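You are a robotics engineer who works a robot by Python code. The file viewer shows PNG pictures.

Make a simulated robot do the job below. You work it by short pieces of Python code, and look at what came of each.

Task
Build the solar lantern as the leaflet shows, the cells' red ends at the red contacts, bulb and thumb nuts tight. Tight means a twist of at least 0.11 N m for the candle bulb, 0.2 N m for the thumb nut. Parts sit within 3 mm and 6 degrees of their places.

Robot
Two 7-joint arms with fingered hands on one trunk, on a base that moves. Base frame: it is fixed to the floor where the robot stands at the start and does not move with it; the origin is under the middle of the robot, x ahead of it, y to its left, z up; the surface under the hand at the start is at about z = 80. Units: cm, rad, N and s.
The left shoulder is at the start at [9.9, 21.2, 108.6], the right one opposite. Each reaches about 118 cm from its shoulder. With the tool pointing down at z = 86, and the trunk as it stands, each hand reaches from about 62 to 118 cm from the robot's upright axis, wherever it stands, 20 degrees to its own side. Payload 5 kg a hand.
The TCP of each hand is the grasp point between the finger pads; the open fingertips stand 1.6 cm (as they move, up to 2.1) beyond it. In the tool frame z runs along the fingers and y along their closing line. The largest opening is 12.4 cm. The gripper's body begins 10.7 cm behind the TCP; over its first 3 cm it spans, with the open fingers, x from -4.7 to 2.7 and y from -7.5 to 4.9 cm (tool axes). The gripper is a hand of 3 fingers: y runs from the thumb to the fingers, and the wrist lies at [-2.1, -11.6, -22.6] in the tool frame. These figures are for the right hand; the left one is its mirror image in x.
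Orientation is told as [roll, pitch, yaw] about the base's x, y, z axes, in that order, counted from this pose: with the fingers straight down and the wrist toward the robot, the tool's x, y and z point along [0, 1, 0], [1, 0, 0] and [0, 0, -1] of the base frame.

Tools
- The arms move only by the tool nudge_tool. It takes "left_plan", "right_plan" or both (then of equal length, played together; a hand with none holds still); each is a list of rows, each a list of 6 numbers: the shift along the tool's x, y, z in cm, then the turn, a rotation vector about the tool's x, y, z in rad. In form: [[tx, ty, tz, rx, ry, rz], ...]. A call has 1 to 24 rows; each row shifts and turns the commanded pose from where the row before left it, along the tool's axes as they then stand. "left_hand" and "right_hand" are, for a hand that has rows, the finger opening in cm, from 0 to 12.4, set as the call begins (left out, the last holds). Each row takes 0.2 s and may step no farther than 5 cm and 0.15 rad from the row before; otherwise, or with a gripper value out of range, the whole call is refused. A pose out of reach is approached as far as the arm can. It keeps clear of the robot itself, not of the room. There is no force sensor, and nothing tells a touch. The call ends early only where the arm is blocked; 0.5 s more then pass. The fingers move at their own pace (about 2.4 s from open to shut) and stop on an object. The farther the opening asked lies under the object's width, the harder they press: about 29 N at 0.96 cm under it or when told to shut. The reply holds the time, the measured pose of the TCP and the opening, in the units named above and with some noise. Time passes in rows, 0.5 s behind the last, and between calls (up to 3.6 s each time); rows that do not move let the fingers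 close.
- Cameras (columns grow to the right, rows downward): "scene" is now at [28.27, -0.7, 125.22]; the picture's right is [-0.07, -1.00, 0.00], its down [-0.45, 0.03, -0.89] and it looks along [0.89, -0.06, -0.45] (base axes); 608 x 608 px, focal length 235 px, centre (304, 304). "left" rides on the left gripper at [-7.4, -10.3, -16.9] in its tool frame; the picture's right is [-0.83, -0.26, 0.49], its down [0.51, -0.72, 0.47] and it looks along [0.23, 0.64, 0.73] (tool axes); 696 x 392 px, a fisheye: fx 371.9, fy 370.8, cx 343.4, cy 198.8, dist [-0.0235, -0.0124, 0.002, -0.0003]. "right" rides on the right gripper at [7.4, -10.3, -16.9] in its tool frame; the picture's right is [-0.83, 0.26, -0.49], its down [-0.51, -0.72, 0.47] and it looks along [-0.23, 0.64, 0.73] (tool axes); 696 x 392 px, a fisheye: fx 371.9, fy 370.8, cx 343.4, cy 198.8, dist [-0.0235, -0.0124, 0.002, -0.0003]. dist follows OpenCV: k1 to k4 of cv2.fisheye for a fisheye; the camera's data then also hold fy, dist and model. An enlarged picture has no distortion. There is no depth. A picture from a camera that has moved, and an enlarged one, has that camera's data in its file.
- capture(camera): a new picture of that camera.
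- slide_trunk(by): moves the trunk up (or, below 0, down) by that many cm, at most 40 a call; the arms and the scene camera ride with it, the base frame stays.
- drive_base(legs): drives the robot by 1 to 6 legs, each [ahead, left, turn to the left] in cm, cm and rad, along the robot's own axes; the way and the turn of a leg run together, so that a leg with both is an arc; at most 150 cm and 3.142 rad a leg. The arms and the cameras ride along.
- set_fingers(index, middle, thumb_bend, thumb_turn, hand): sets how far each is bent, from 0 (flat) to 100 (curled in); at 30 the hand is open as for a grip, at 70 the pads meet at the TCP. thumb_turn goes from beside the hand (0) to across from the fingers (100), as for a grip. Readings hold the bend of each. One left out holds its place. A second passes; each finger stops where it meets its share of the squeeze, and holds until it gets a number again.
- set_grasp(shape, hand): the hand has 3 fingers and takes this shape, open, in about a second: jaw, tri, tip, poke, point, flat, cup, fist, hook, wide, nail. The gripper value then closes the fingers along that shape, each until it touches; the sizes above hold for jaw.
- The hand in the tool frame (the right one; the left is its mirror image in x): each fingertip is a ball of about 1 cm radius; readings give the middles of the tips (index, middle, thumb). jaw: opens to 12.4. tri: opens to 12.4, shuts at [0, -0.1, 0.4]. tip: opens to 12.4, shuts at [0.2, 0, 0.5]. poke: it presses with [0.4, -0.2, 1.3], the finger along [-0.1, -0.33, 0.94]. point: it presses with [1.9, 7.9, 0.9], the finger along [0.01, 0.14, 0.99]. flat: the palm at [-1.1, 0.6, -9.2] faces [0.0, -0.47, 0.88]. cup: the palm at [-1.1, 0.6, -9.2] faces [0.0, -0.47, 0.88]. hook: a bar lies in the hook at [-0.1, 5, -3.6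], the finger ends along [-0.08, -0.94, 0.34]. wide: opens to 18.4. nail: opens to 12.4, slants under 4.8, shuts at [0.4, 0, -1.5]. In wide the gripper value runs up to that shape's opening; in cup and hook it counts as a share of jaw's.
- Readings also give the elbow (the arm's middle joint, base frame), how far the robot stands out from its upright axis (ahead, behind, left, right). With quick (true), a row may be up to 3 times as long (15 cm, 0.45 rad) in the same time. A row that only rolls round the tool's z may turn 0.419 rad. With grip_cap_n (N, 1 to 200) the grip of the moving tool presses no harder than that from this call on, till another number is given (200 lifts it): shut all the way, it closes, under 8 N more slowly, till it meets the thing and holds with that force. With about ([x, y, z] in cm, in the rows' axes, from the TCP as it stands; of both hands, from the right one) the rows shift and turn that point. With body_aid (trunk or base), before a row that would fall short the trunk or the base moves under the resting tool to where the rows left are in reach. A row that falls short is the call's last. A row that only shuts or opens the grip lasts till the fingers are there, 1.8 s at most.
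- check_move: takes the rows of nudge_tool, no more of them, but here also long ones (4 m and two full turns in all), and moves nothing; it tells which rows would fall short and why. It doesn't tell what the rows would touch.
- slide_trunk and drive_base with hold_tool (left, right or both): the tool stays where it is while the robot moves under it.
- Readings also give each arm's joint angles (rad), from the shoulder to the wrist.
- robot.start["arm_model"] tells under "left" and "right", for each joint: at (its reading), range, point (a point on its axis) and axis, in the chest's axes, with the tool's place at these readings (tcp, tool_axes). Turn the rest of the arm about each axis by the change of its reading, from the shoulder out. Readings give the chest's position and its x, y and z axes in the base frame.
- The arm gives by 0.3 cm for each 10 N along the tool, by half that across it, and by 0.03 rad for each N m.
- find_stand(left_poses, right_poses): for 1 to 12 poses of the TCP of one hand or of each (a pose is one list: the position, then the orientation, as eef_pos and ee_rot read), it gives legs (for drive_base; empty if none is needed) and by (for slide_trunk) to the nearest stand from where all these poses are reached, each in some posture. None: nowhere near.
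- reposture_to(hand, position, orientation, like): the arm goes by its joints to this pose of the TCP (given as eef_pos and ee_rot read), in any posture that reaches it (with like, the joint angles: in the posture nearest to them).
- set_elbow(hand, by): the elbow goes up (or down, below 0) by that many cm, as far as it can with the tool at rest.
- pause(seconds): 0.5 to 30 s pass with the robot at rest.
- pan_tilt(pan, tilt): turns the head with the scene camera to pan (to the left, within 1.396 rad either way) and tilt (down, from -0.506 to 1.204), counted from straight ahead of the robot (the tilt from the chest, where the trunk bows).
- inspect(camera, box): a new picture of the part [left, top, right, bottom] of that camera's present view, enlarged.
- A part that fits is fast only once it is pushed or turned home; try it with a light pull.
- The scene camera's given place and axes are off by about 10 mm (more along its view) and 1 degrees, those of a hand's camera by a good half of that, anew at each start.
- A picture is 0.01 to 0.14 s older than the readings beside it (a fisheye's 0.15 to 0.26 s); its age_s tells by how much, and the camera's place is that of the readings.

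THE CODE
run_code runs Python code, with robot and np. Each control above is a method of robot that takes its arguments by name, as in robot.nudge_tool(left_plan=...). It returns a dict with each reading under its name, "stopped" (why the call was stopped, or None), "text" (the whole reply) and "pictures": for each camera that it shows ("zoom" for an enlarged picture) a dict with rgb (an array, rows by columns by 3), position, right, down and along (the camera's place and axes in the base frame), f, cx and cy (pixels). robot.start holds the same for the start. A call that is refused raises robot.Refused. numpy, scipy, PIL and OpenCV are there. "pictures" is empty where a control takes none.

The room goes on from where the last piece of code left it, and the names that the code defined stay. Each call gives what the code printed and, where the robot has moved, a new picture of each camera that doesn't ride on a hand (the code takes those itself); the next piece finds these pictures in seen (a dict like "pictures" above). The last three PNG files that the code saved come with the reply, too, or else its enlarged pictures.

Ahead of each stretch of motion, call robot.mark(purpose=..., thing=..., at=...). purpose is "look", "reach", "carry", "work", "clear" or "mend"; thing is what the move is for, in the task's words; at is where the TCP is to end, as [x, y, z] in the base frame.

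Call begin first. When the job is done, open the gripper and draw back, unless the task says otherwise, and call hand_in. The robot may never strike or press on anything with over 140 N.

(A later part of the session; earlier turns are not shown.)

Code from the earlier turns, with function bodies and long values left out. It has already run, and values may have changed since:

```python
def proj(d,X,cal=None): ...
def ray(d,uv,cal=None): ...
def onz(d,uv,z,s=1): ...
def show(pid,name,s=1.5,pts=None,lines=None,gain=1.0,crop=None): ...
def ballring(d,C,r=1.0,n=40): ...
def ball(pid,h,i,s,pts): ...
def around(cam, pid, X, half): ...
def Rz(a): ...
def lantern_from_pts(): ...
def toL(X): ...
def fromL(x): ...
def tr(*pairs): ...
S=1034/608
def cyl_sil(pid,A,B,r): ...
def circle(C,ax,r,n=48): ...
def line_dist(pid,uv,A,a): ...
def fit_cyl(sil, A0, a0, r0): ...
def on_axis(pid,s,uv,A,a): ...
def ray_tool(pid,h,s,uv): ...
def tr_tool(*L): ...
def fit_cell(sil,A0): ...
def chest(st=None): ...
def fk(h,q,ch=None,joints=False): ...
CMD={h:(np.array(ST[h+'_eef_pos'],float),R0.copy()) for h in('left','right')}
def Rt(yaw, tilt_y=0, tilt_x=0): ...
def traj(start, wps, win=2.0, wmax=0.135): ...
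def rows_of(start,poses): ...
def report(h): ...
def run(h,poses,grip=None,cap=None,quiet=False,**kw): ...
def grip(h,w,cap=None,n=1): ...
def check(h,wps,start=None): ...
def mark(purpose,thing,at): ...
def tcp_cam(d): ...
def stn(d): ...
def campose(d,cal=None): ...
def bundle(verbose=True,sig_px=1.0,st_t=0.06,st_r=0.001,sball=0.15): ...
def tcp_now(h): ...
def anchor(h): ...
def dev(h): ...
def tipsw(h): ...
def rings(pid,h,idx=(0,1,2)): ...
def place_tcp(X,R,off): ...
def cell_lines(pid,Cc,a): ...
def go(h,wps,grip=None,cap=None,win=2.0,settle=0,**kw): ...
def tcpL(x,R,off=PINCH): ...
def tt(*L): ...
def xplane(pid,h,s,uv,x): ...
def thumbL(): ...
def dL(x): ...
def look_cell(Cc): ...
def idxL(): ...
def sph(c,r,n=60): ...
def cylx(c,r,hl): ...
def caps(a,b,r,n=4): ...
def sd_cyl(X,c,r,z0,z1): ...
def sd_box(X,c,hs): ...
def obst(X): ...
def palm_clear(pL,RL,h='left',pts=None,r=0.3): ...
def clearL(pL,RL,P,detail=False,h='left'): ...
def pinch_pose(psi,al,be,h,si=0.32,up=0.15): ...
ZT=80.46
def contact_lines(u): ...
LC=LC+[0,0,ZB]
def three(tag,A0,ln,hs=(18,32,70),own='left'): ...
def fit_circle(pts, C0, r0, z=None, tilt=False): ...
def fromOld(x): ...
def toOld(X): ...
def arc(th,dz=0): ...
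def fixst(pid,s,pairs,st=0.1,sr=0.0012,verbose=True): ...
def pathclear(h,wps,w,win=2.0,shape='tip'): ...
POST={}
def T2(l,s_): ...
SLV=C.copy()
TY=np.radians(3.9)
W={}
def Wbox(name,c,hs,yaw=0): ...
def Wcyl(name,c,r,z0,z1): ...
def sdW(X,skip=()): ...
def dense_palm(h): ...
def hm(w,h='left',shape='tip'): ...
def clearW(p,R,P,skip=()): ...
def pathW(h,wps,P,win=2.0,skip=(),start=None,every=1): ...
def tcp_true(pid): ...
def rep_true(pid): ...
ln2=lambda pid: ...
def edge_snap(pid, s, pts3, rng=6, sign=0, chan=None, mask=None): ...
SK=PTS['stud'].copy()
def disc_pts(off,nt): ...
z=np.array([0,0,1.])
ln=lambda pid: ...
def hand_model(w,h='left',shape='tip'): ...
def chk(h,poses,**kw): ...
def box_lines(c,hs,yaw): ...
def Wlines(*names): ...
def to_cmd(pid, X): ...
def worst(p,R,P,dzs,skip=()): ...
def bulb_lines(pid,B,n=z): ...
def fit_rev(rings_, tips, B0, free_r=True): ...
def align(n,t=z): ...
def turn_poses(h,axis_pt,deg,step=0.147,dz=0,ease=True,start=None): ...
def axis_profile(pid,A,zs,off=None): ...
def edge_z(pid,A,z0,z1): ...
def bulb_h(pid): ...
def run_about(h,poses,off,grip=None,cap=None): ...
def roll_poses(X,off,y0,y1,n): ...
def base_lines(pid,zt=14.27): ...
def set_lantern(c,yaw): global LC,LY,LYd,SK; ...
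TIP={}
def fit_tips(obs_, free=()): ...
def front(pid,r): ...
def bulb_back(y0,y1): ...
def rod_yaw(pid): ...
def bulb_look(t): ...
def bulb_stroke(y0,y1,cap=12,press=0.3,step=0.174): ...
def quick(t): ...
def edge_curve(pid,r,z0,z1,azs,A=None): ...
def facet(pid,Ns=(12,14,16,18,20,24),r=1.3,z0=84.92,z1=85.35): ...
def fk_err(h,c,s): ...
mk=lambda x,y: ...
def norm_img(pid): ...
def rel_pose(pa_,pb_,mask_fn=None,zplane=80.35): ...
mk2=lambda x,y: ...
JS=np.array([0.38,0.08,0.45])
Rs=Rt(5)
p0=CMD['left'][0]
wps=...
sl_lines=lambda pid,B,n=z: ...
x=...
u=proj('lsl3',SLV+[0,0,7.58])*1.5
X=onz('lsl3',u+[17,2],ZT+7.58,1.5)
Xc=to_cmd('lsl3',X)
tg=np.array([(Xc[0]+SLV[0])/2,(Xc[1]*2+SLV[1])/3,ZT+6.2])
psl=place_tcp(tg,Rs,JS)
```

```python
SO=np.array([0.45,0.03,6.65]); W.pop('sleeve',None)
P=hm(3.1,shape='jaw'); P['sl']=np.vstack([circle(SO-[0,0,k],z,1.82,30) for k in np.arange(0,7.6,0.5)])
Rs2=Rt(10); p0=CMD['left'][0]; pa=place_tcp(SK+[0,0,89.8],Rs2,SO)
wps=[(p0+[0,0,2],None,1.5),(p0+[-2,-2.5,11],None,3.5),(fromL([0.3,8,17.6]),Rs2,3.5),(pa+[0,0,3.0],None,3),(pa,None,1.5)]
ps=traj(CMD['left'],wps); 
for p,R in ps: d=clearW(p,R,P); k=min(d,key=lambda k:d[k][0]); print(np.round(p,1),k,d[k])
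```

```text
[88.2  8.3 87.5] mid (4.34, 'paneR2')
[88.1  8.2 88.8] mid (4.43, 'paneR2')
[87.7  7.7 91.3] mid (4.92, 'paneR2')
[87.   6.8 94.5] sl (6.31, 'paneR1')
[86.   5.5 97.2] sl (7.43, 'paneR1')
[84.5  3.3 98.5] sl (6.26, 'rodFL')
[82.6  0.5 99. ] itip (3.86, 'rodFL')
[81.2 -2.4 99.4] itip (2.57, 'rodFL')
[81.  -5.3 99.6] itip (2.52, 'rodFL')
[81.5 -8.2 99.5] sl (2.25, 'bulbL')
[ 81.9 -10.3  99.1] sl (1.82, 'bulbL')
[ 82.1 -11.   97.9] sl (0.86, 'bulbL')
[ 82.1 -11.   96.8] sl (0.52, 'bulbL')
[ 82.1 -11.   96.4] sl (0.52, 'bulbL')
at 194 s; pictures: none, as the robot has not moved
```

```python
mark('carry','sleeve',pa-[0,0,6])
go('left',wps,settle=2)
dev('left')
B=CMD['left'][0]+CMD['left'][1]@SO
three('s5',B+[0,0,1.5],lambda pid:sl_lines(pid,B)+cyl_sil(pid,B,B+[0,0,7.58],1.82)+[circle(SK+[0,0,84.85],z,1.5)],hs=(24,40,90))
```

```text
left t 197.0 pos [ 82.13 -10.92  96.4 ] err [ 0.071  0.083 -0.05 ] rot err(deg) [ 0.133 -0.093 -0.202] w 3.02 stopped None
  dev left [ 81.982 -10.83   96.578] off [-0.077  0.172  0.128] [ 0.057 -0.185 -0.128]
at 197 s; pictures: scene, a.png, b.png, c.png
```

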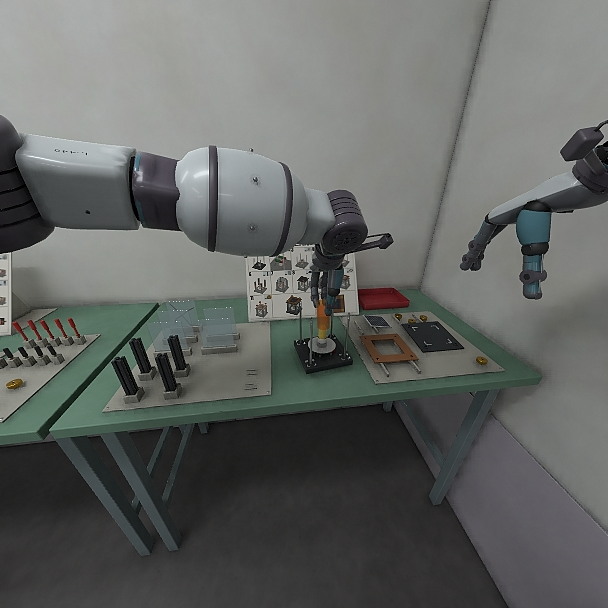

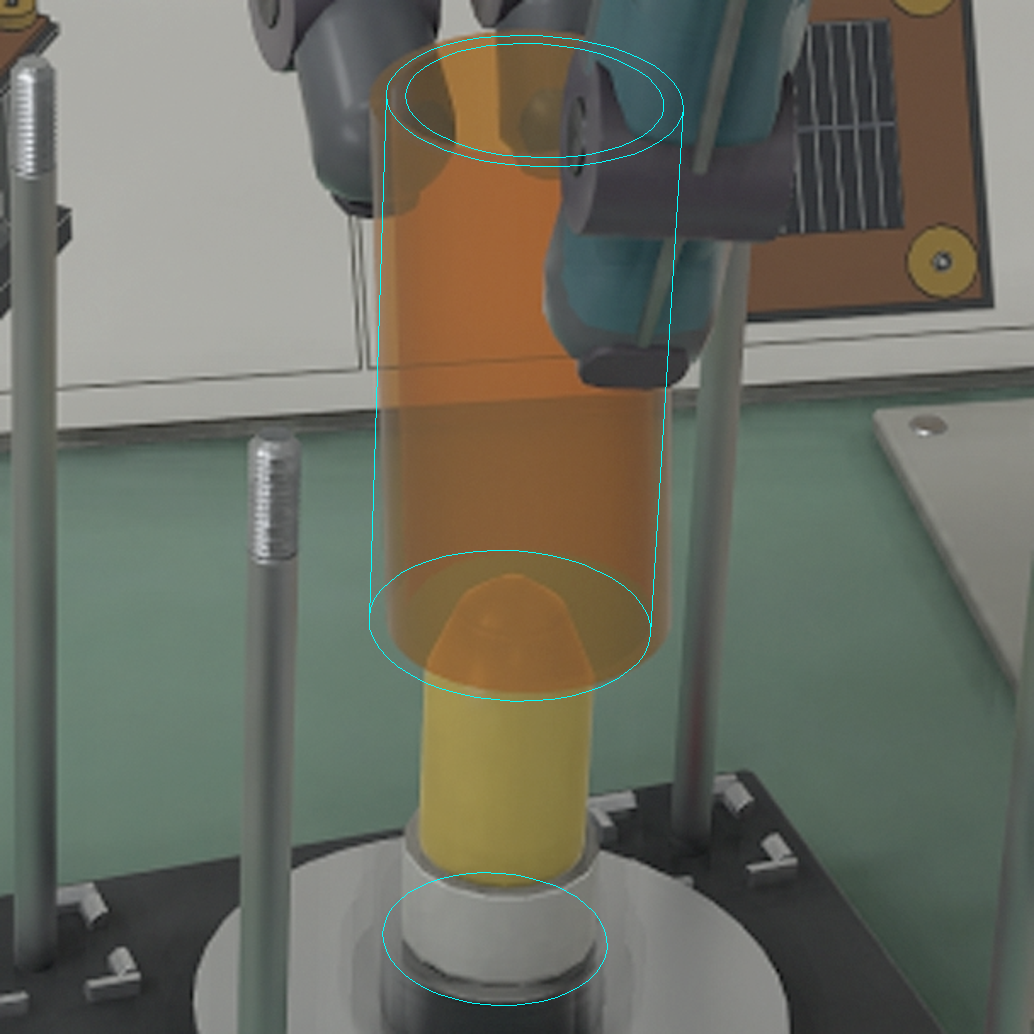

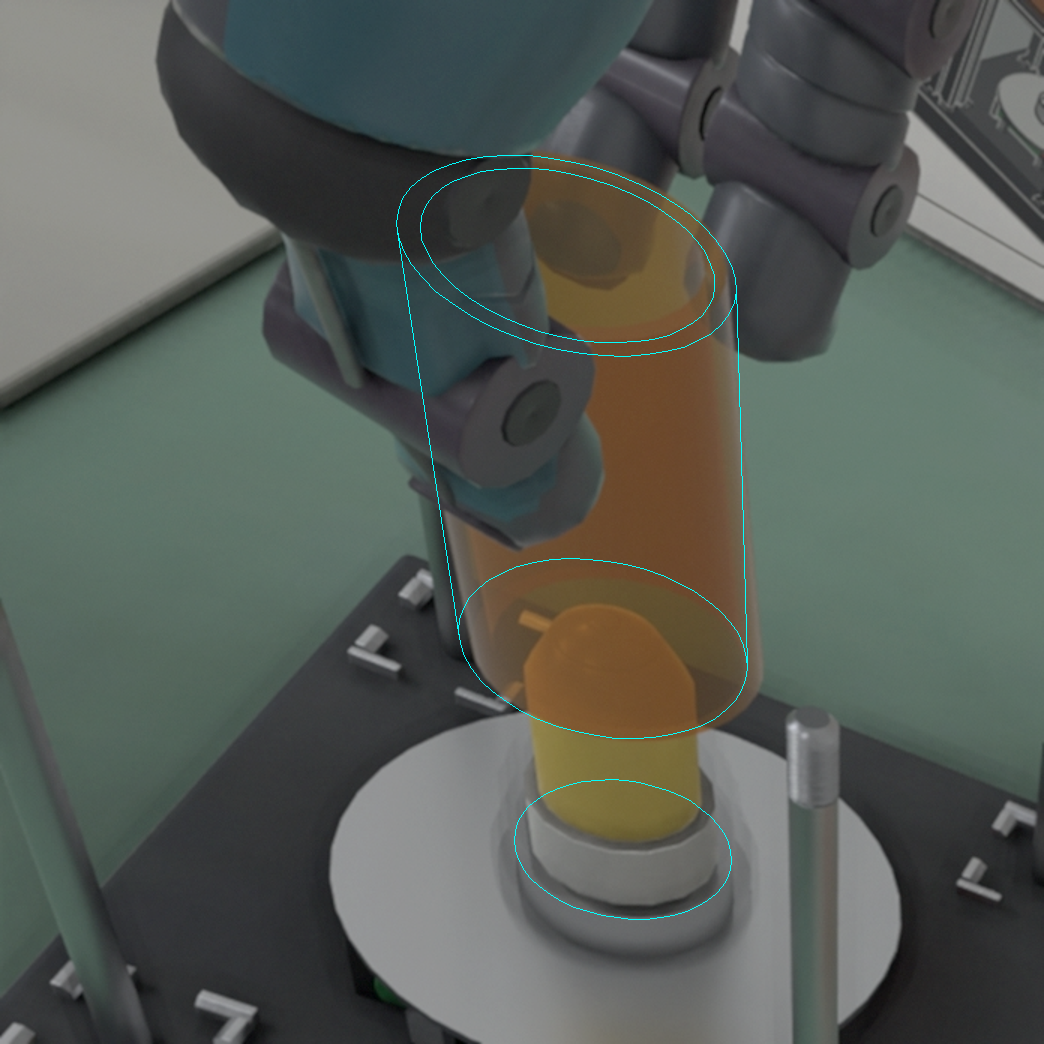

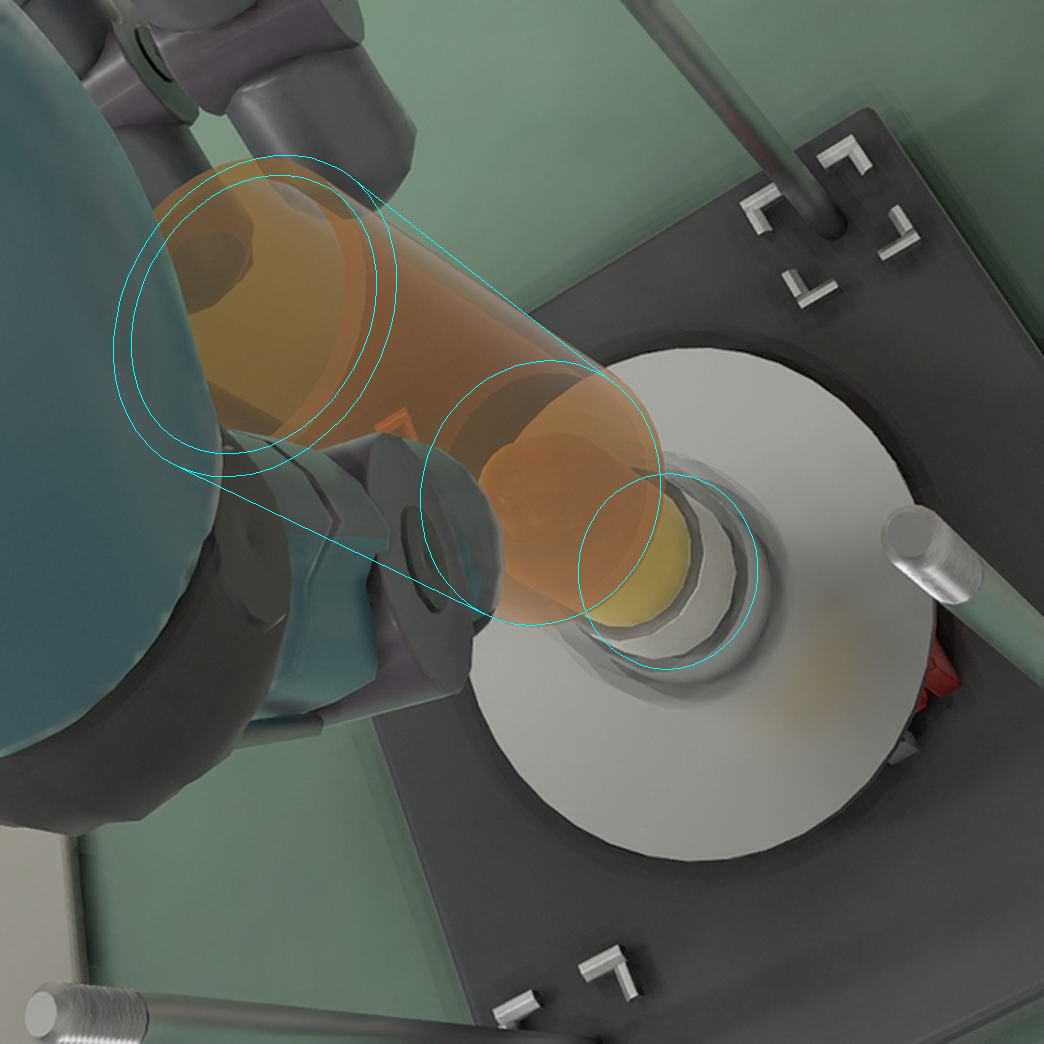

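```python
fixst('rs5',1.5,[(TIP['NR'],(813,718))]); fixst('ss5',S,[(TIP['NL'],(276,434)),(TIP['FL'],(34,62))])
A,a_,r,res=fit_cyl([('ss5',S,[(369,100),(379,380),(388,620),(672,400),(669,625)]),('rs5',1.5,[(735,300),(748,480),(763,680),(447,515),(468,650)])],B,[0,0,1],1.82); print(A,np.degrees(a_[:2]),r,res)
B1,n1=fit_rev([(0,1.82,[('ss5',S,[(388,620),(400,650),(450,680),(530,694),(600,683),(650,655),(669,625)]),('rs5',1.5,[(468,650),(480,680),(530,718),(620,740),(700,735),(750,708),(763,680)])]),
  (7.58,1.82,[('ss5',S,[(369,97),(385,66),(440,42),(510,32),(580,36)]),('rs5',1.5,[(540,152),(600,165),(680,205),(725,255)])])],[],B)
print(B1-SK,A-SK)
for pid,nm,s in(('ss5','a.png',1.7),('rs5','b.png',1.5)): show(pid,nm,s=s,gain=1.4,lines=sl_lines(pid,B1,n1)+cyl_sil(pid,B1,B1+7.58*n1,1.82)+[circle(SK+[0,0,84.85],z,1.5)])
```

```text
fix rs5 [0.002 0.015 0.009] [ 0.005 -0.002  0.003] res [-0. -0.]
  fix ss5 [-0.014  0.015  0.001] [ 0.006 -0.007  0.012] res [ 0.2  0.3 -0.3 -0.4]
[ 81.964 -10.758  89.8  ] [1.622 3.075] 1.838236872954835 [ 0.009 -0.004 -0.022  0.015 -0.034 -0.005  0.003  0.021 -0.012  0.031]
B [ 81.961 -10.762  89.894] tilt [0.666 3.199] dr,dh [0.01 0.  ] rms 0.035
[-0.049 -0.208 89.894] [-0.045 -0.204 89.8  ]
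at 197 s; pictures: a.png, b.png
```

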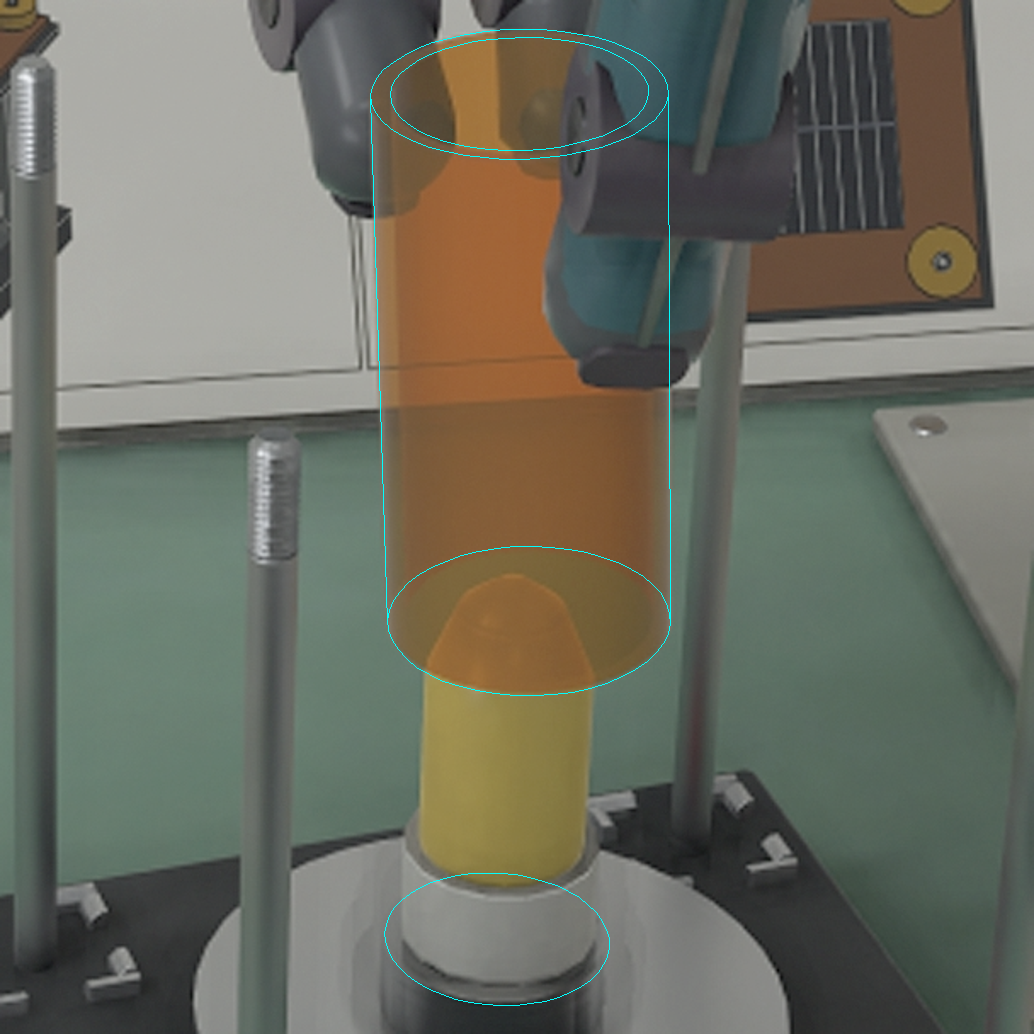

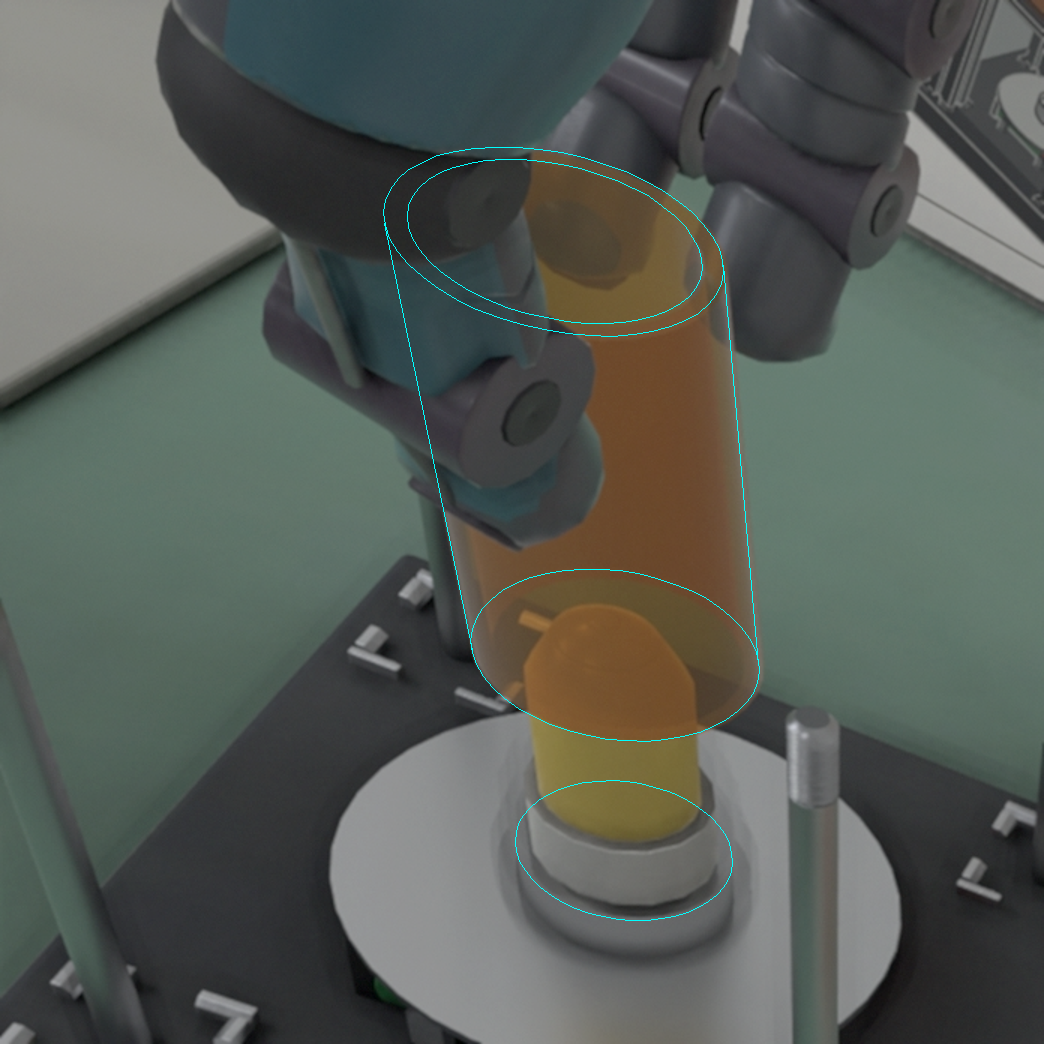

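```python
nm=np.array([np.radians(1.1),np.radians(3.12),1.]); nm/=np.linalg.norm(nm)
p0,Rc=CMD['left']; SO1=Rc.T@(B1-p0); R2=align(nm)@Rc; T=SK+[0.02,0.03,0]
pz=lambda zz:place_tcp(T+[0,0,zz],R2,SO1)
print(worst(pz(83.6),R2,hm(4.8,shape='jaw'),np.arange(0,8,0.5),('bulbL',)))
mark('carry','sleeve',pz(83.75))
go('left',[(pz(88.8),R2,0.7,0.03),(pz(85.6),None,1.1),(pz(83.72),None,0.45)],win=1.5,settle=2)
dev('left')
B=T+[0,0,83.75]
three('s6',B+[0,0,3],lambda pid:sl_lines(pid,B),hs=(22,36,90))
```

```text
[('iprox', (1.23, 'rodFR')), ('idist', (1.85, 'rodFR')), ('tbase', (2.13, 'rodNR'))]
left t 199.7 pos [ 82.   -11.04  90.32] err [-0.002  0.081  0.067] rot err(deg) [-0.167 -0.127 -0.167] w 2.97 stopped None
  dev left [ 81.86  -11.026  90.303] off [-0.142  0.095  0.049] [-0.191 -0.276 -0.275]
at 200 s; pictures: scene, a.png, b.png, c.png
```

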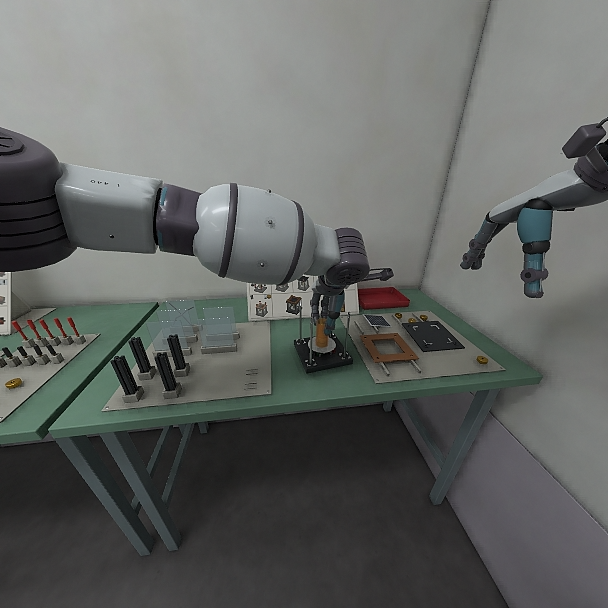

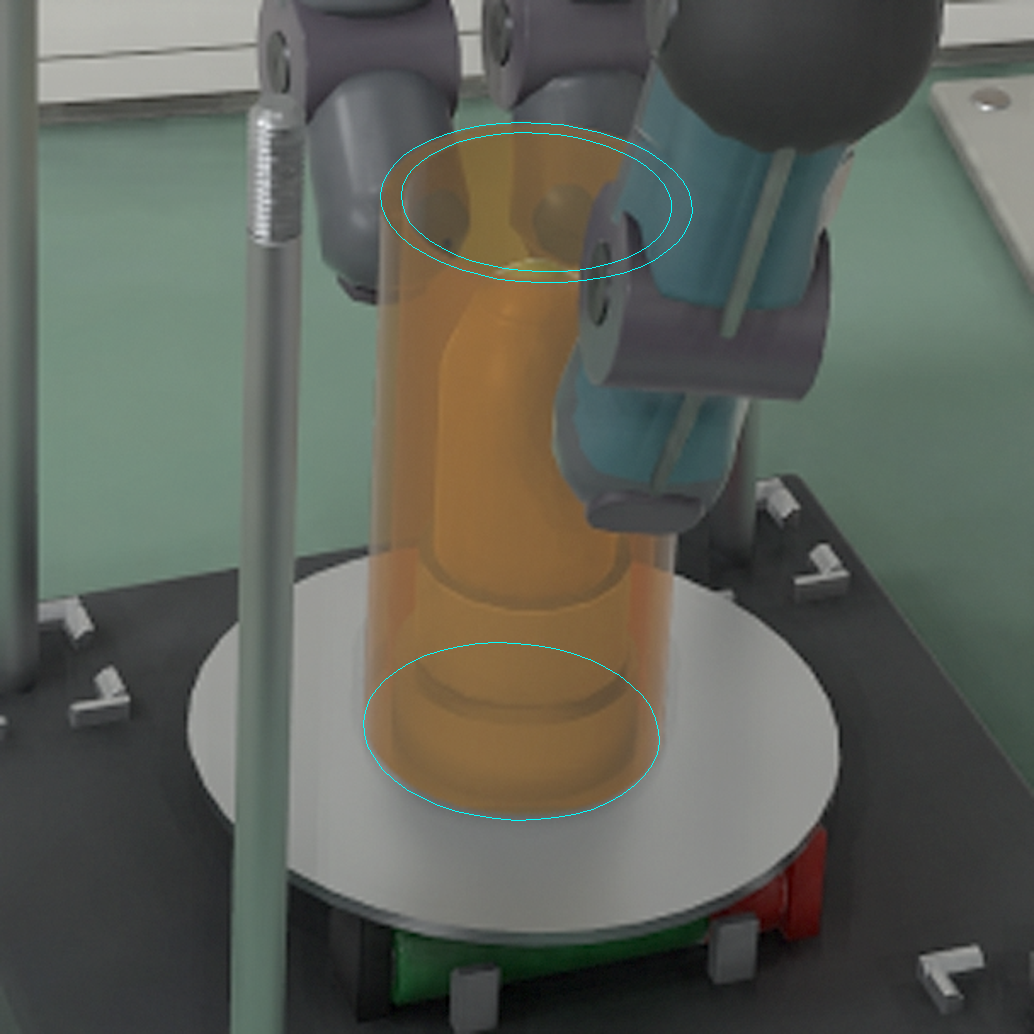

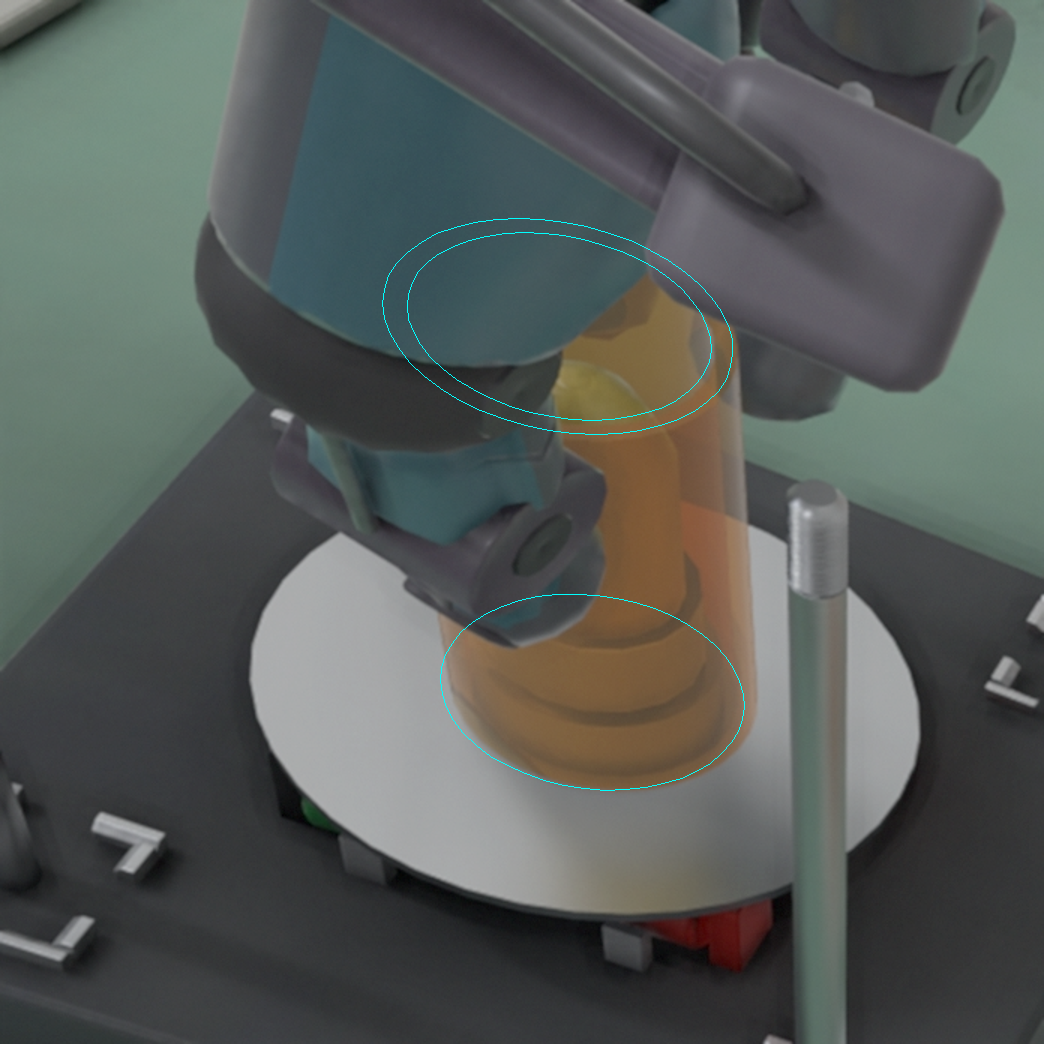

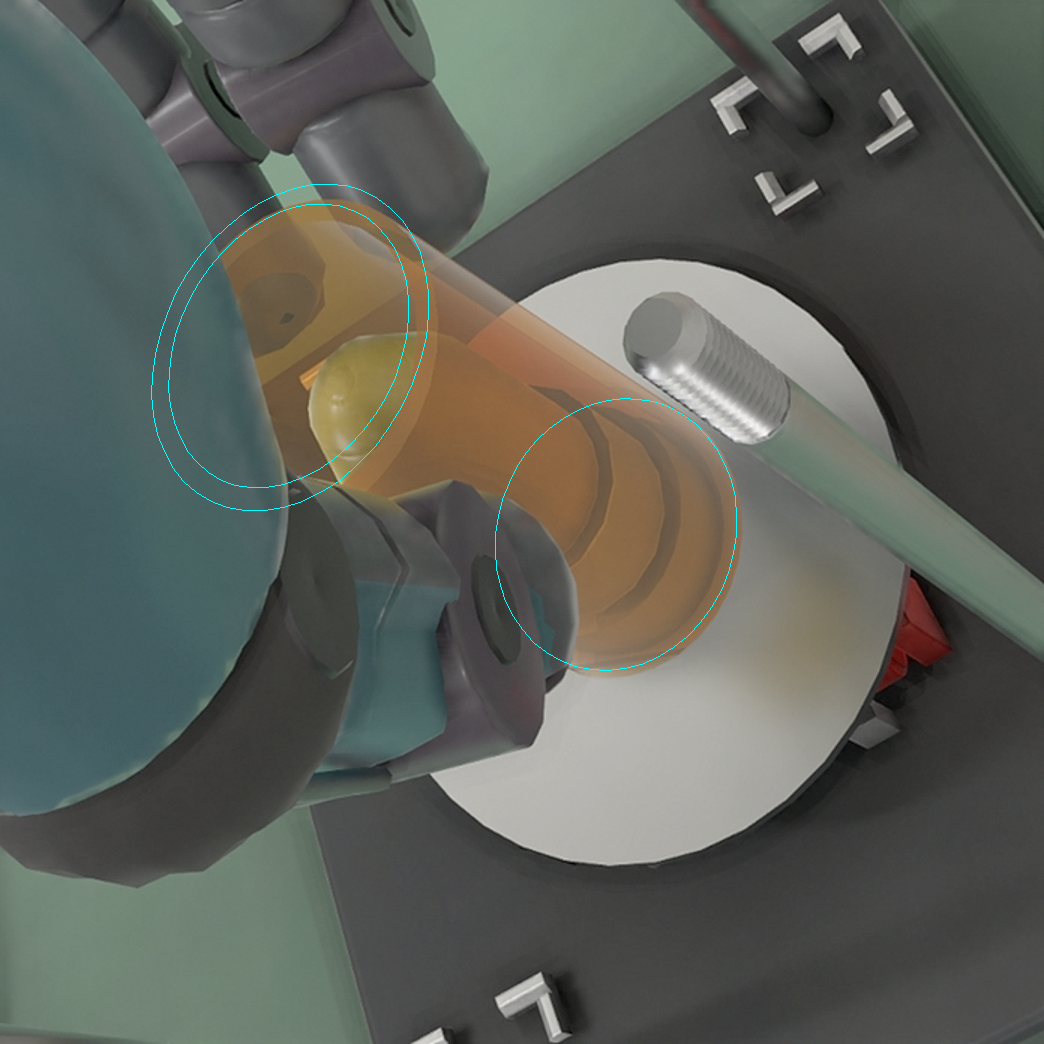

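```python
mark('carry','sleeve',CMD['left'][0]-[0,0,0.3])
go('left',[(CMD['left'][0]-[0,0,0.35],None,0.25)],win=1.0,settle=1)
around('scene','ss7',SK+[0,0,86.5],22); show('ss7','c.png',s=1.7,gain=1.3,lines=sl_lines('ss7',B))
show('l0posts','a.png',s=6,gain=1.8,crop=(435,200,609,374))
around('scene','spo',POST['NR']+[0,0,-4],22); show('spo','b.png',s=1.7,gain=1.8)
```

```text
left t 200.6 pos [ 81.98 -11.06  90.16] err [-0.022  0.061  0.257] rot err(deg) [-0.147 -0.24  -0.167] w 2.99 stopped None
at 201 s; pictures: scene, c.png, a.png, b.png
```

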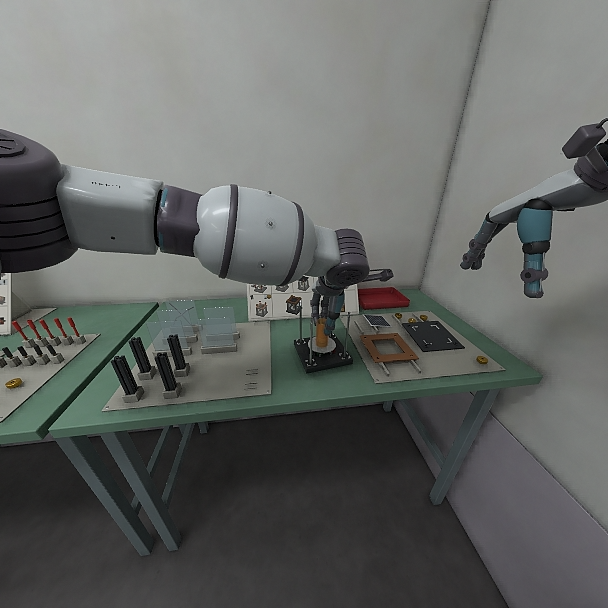

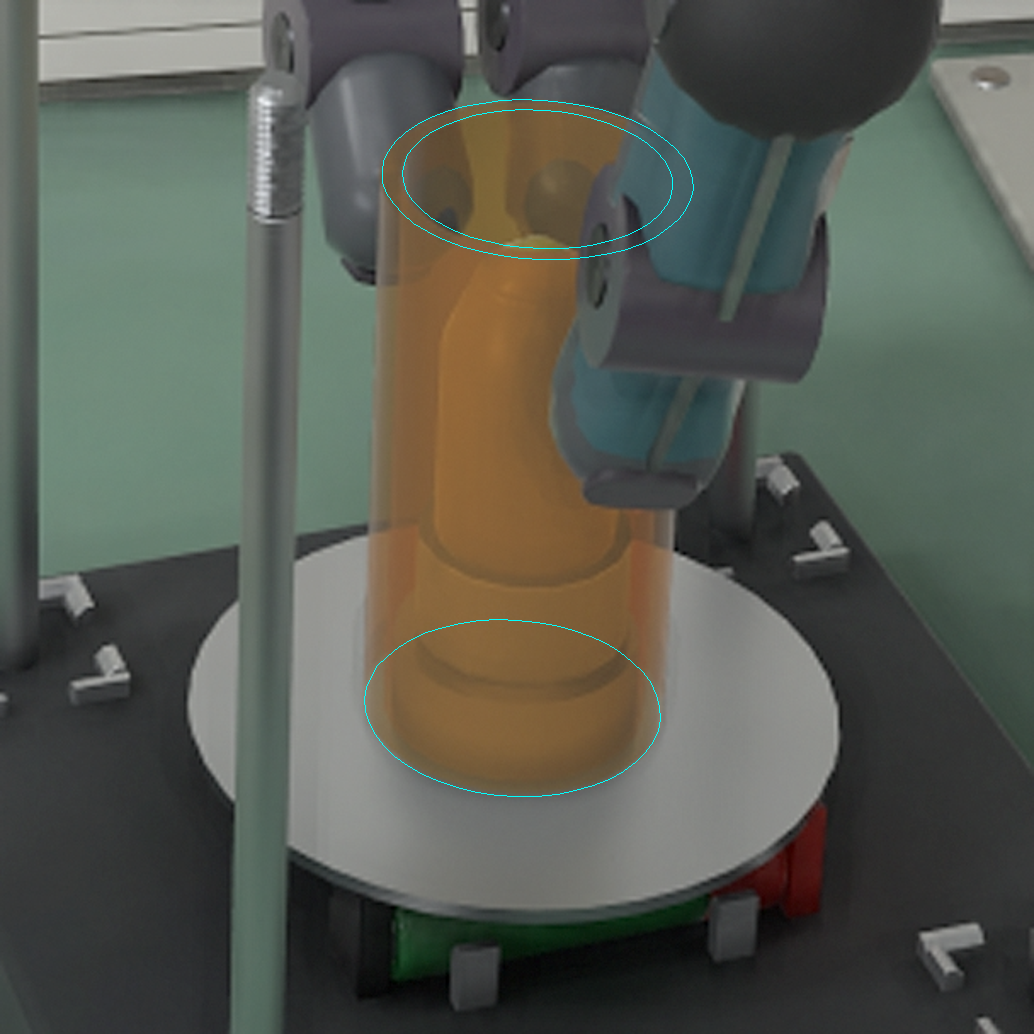

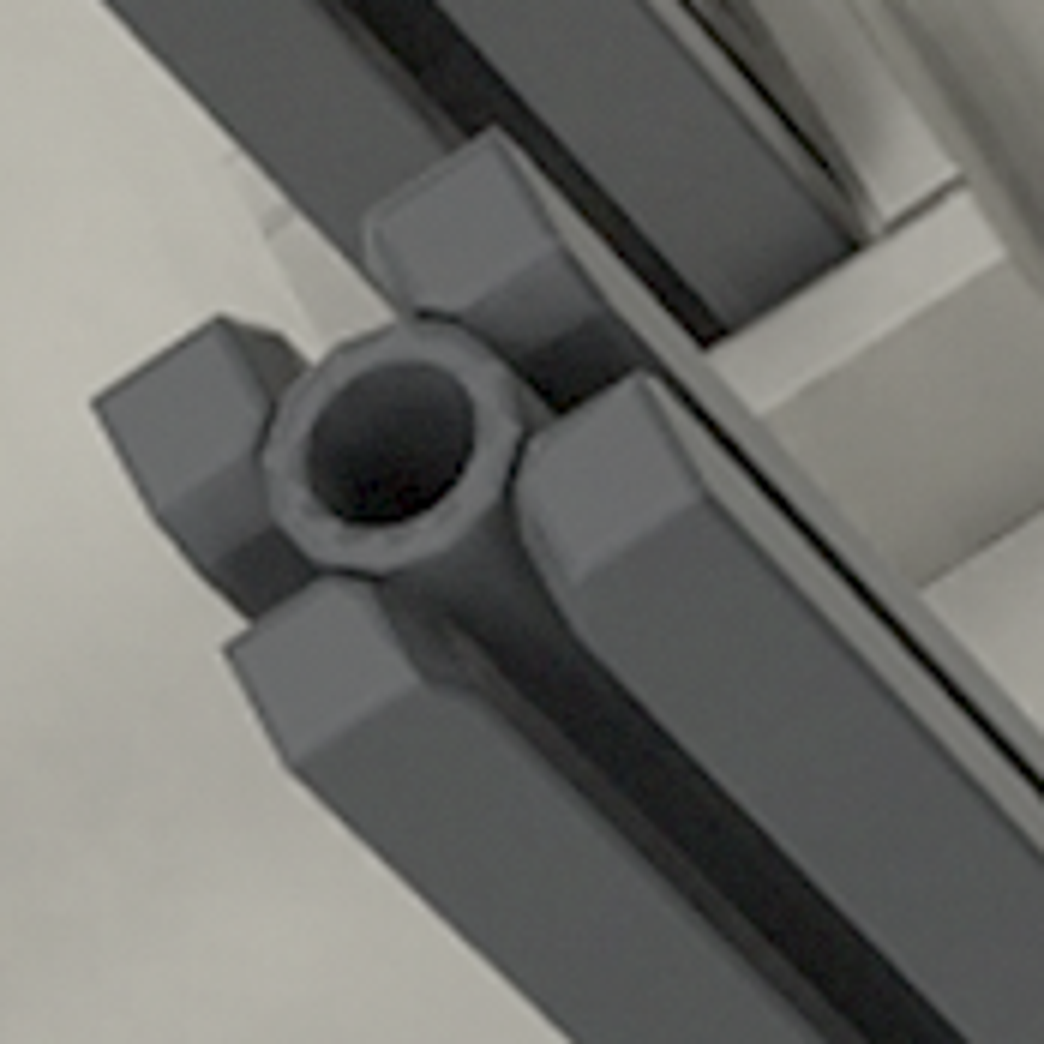

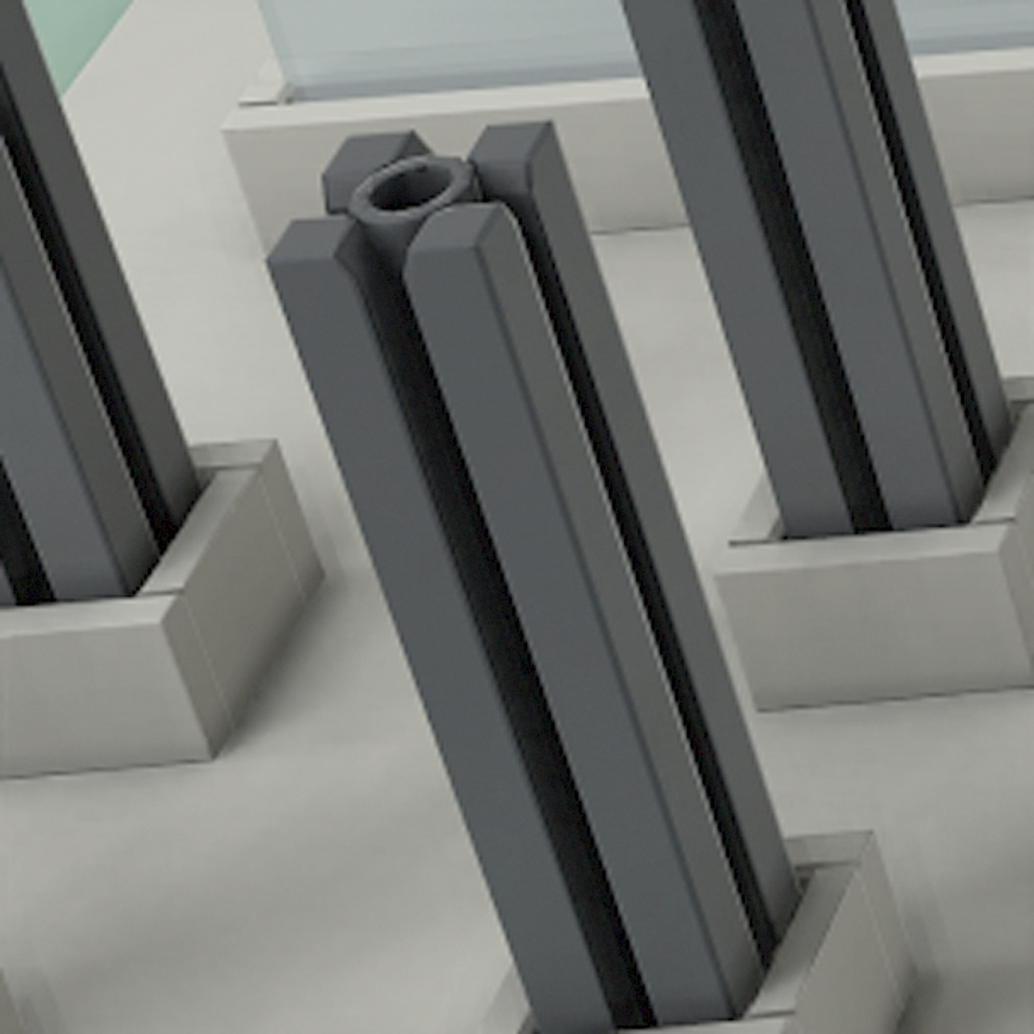

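```python
zt=91.95
cs=[onz('l0posts',np.array(uv)/6+[435,200],zt) for uv in((92,403),(497,127),(708,492),(288,763))]
c=np.mean(cs,0); print(c,[np.round(np.linalg.norm(cs[i]-cs[(i+1)%4]),3) for i in range(4)],[np.round(np.degrees(np.arctan2(*(cs[(i+1)%4]-cs[i])[1::-1]))%90,1) for i in range(4)])
print(fit_circle([('l0posts',1,[np.array(u)/6+[435,200] for u in((308,455),(340,385),(400,360),(455,372),(475,425),(445,495),(385,524),(330,508))])],c,0.35,z=zt))
print(fit_circle([('l0posts',1,[np.array(u)/6+[435,200] for u in((262,460),(300,372),(400,322),(490,355),(520,430),(480,515),(385,572),(310,552))])],c,0.55,z=zt))
cs=[onz('spo',uv,zt,S) for uv in((268,262),(344,137),(553,121),(479,249))]
print(np.mean(cs,0),[np.round(np.linalg.norm(cs[i]-cs[(i+1)%4]),3) for i in range(4)],[np.round(np.degrees(np.arctan2(*(cs[(i+1)%4]-cs[i])[1::-1]))%90,1) for i in range(4)])
# groove width on the front face
def on_plane(pid,s,uv,P0,n):
    o,v=ray(pid,np.array(uv,float)/s); return o+v*np.dot(P0-o,n)/np.dot(v,n)
n_=np.array([np.cos(TY),np.sin(TY),0]); P0=np.mean(cs,0)-1.05*n_
print([np.round(on_plane('spo',S,uv,P0,n_),2) for uv in((617,1024),(659,1022),(357,280),(403,275),(535,1028),(733,1015))])
Wcyl('sleeveL',SK,1.85,83.7,91.4); W.pop('bulbL',None)
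```

```text
[69.097 26.567 91.95 ] [np.float64(1.796), np.float64(1.81), np.float64(1.778), np.float64(1.773)] [np.float64(4.8), np.float64(3.8), np.float64(3.6), np.float64(4.3)]
(array([69.114, 26.569, 91.95 ]), np.float64(0.32833581535916984), array([0., 0., 1.]), 0.004257963887411853)
(array([69.103, 26.583, 91.95 ]), np.float64(0.49457958494851334), array([0., 0., 1.]), 0.008274441226648515)
[69.057 26.552 91.95 ] [np.float64(1.801), np.float64(1.831), np.float64(1.854), np.float64(1.809)] [np.float64(5.9), np.float64(4.0), np.float64(5.2), np.float64(2.3)]
[array([68.  , 26.56, 82.58]), array([68.03, 26.18, 82.55]), array([68.  , 26.58, 91.8 ]), array([68.03, 26.19, 91.81]), array([67.95, 27.3 , 82.63]), array([68.08, 25.5 , 82.55])]
at 201 s; pictures: none, as the robot has not moved
```

```python
for k,c in POST.items(): Wbox('post'+k,[c[0],c[1],86.2],[0.92,0.92,5.78],TY)
POST['NR']=np.array([69.08,26.56,91.95])
PC=np.array([0.37,-0.03,0.45]); Rp=Rt(np.degrees(TY))
def post_grasp(k): return place_tcp([POST[k][0],POST[k][1],91.95-2.3],Rp,PC)
pg=post_grasp('NR'); p0=CMD['left'][0]
wps=[(p0+[0,0,0.3],None,0.2),(p0+[0,0,3],None,2),(fromL([-0.3,1.5,16.8]),None,4),([78,3,99.3],Rp,4.7),(pg+[0.8,-3,7],None,4.7),(pg+[0,0,4.2],None,2.5)]
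ps=traj(CMD['left'],wps); P=hm(4.6,shape='jaw')
print(len(ps),[min(v[0] for v in clearW(p,R,P).values()) for p,R in ps]); print(worst(pg,Rp,P,np.arange(0,5,0.5),('postNR',)))
mark('reach','post',pg)
go('left',wps,grip=4.6,cap=30,settle=1)
dev('left')
def post_lines(pid,B,R=None,H=11.5):
    R=Rz(TY) if R is None else R; P=lambda a,b,h:B+R@np.array([a*0.9,b*0.9,h])
    return [[P(-1,-1,h),P(1,-1,h),P(1,1,h),P(-1,1,h),P(-1,-1,h)] for h in(0,H)]+[[P(a,b,0),P(a,b,H)] for a in(-1,1) for b in(-1,1)]+[circle(P(0,0,H),R[:,2],0.33)]
Bp=POST['NR']*[1,1,0]+[0,0,ZT]
around('left','lp5',POST['NR']-[0,0,2],70); show('lp5','a.png',gain=1.6,lines=post_lines('lp5',Bp))
around('scene','sm4',LC+[0,0,7],36); show('sm4','b.png',s=1.7,gain=1.4,lines=base_lines('sm4'))
```

```text
16 [0.54, 0.54, 0.54, 1.12, 1.86, 1.17, 2.51, 5.77, 9.59, 8.6, 8.8, 7.21, 4.49, 3.13, 2.18, 1.96]
[('iprox', (1.2, 'postFR')), ('mid', (1.2, 'postFR')), ('idist', (1.3, 'postFR'))]
left t 205.3 pos [69.03 26.26 94.33] err [-0.105  0.067  0.03 ] rot err(deg) [-0.065  0.11  -0.004] w 4.67 stopped None
  dev left [68.973 26.192 94.3  ] off [-0.162 -0.001 -0.   ] [-0.037  0.031  0.004]
at 205 s; pictures: scene, a.png, b.png
```

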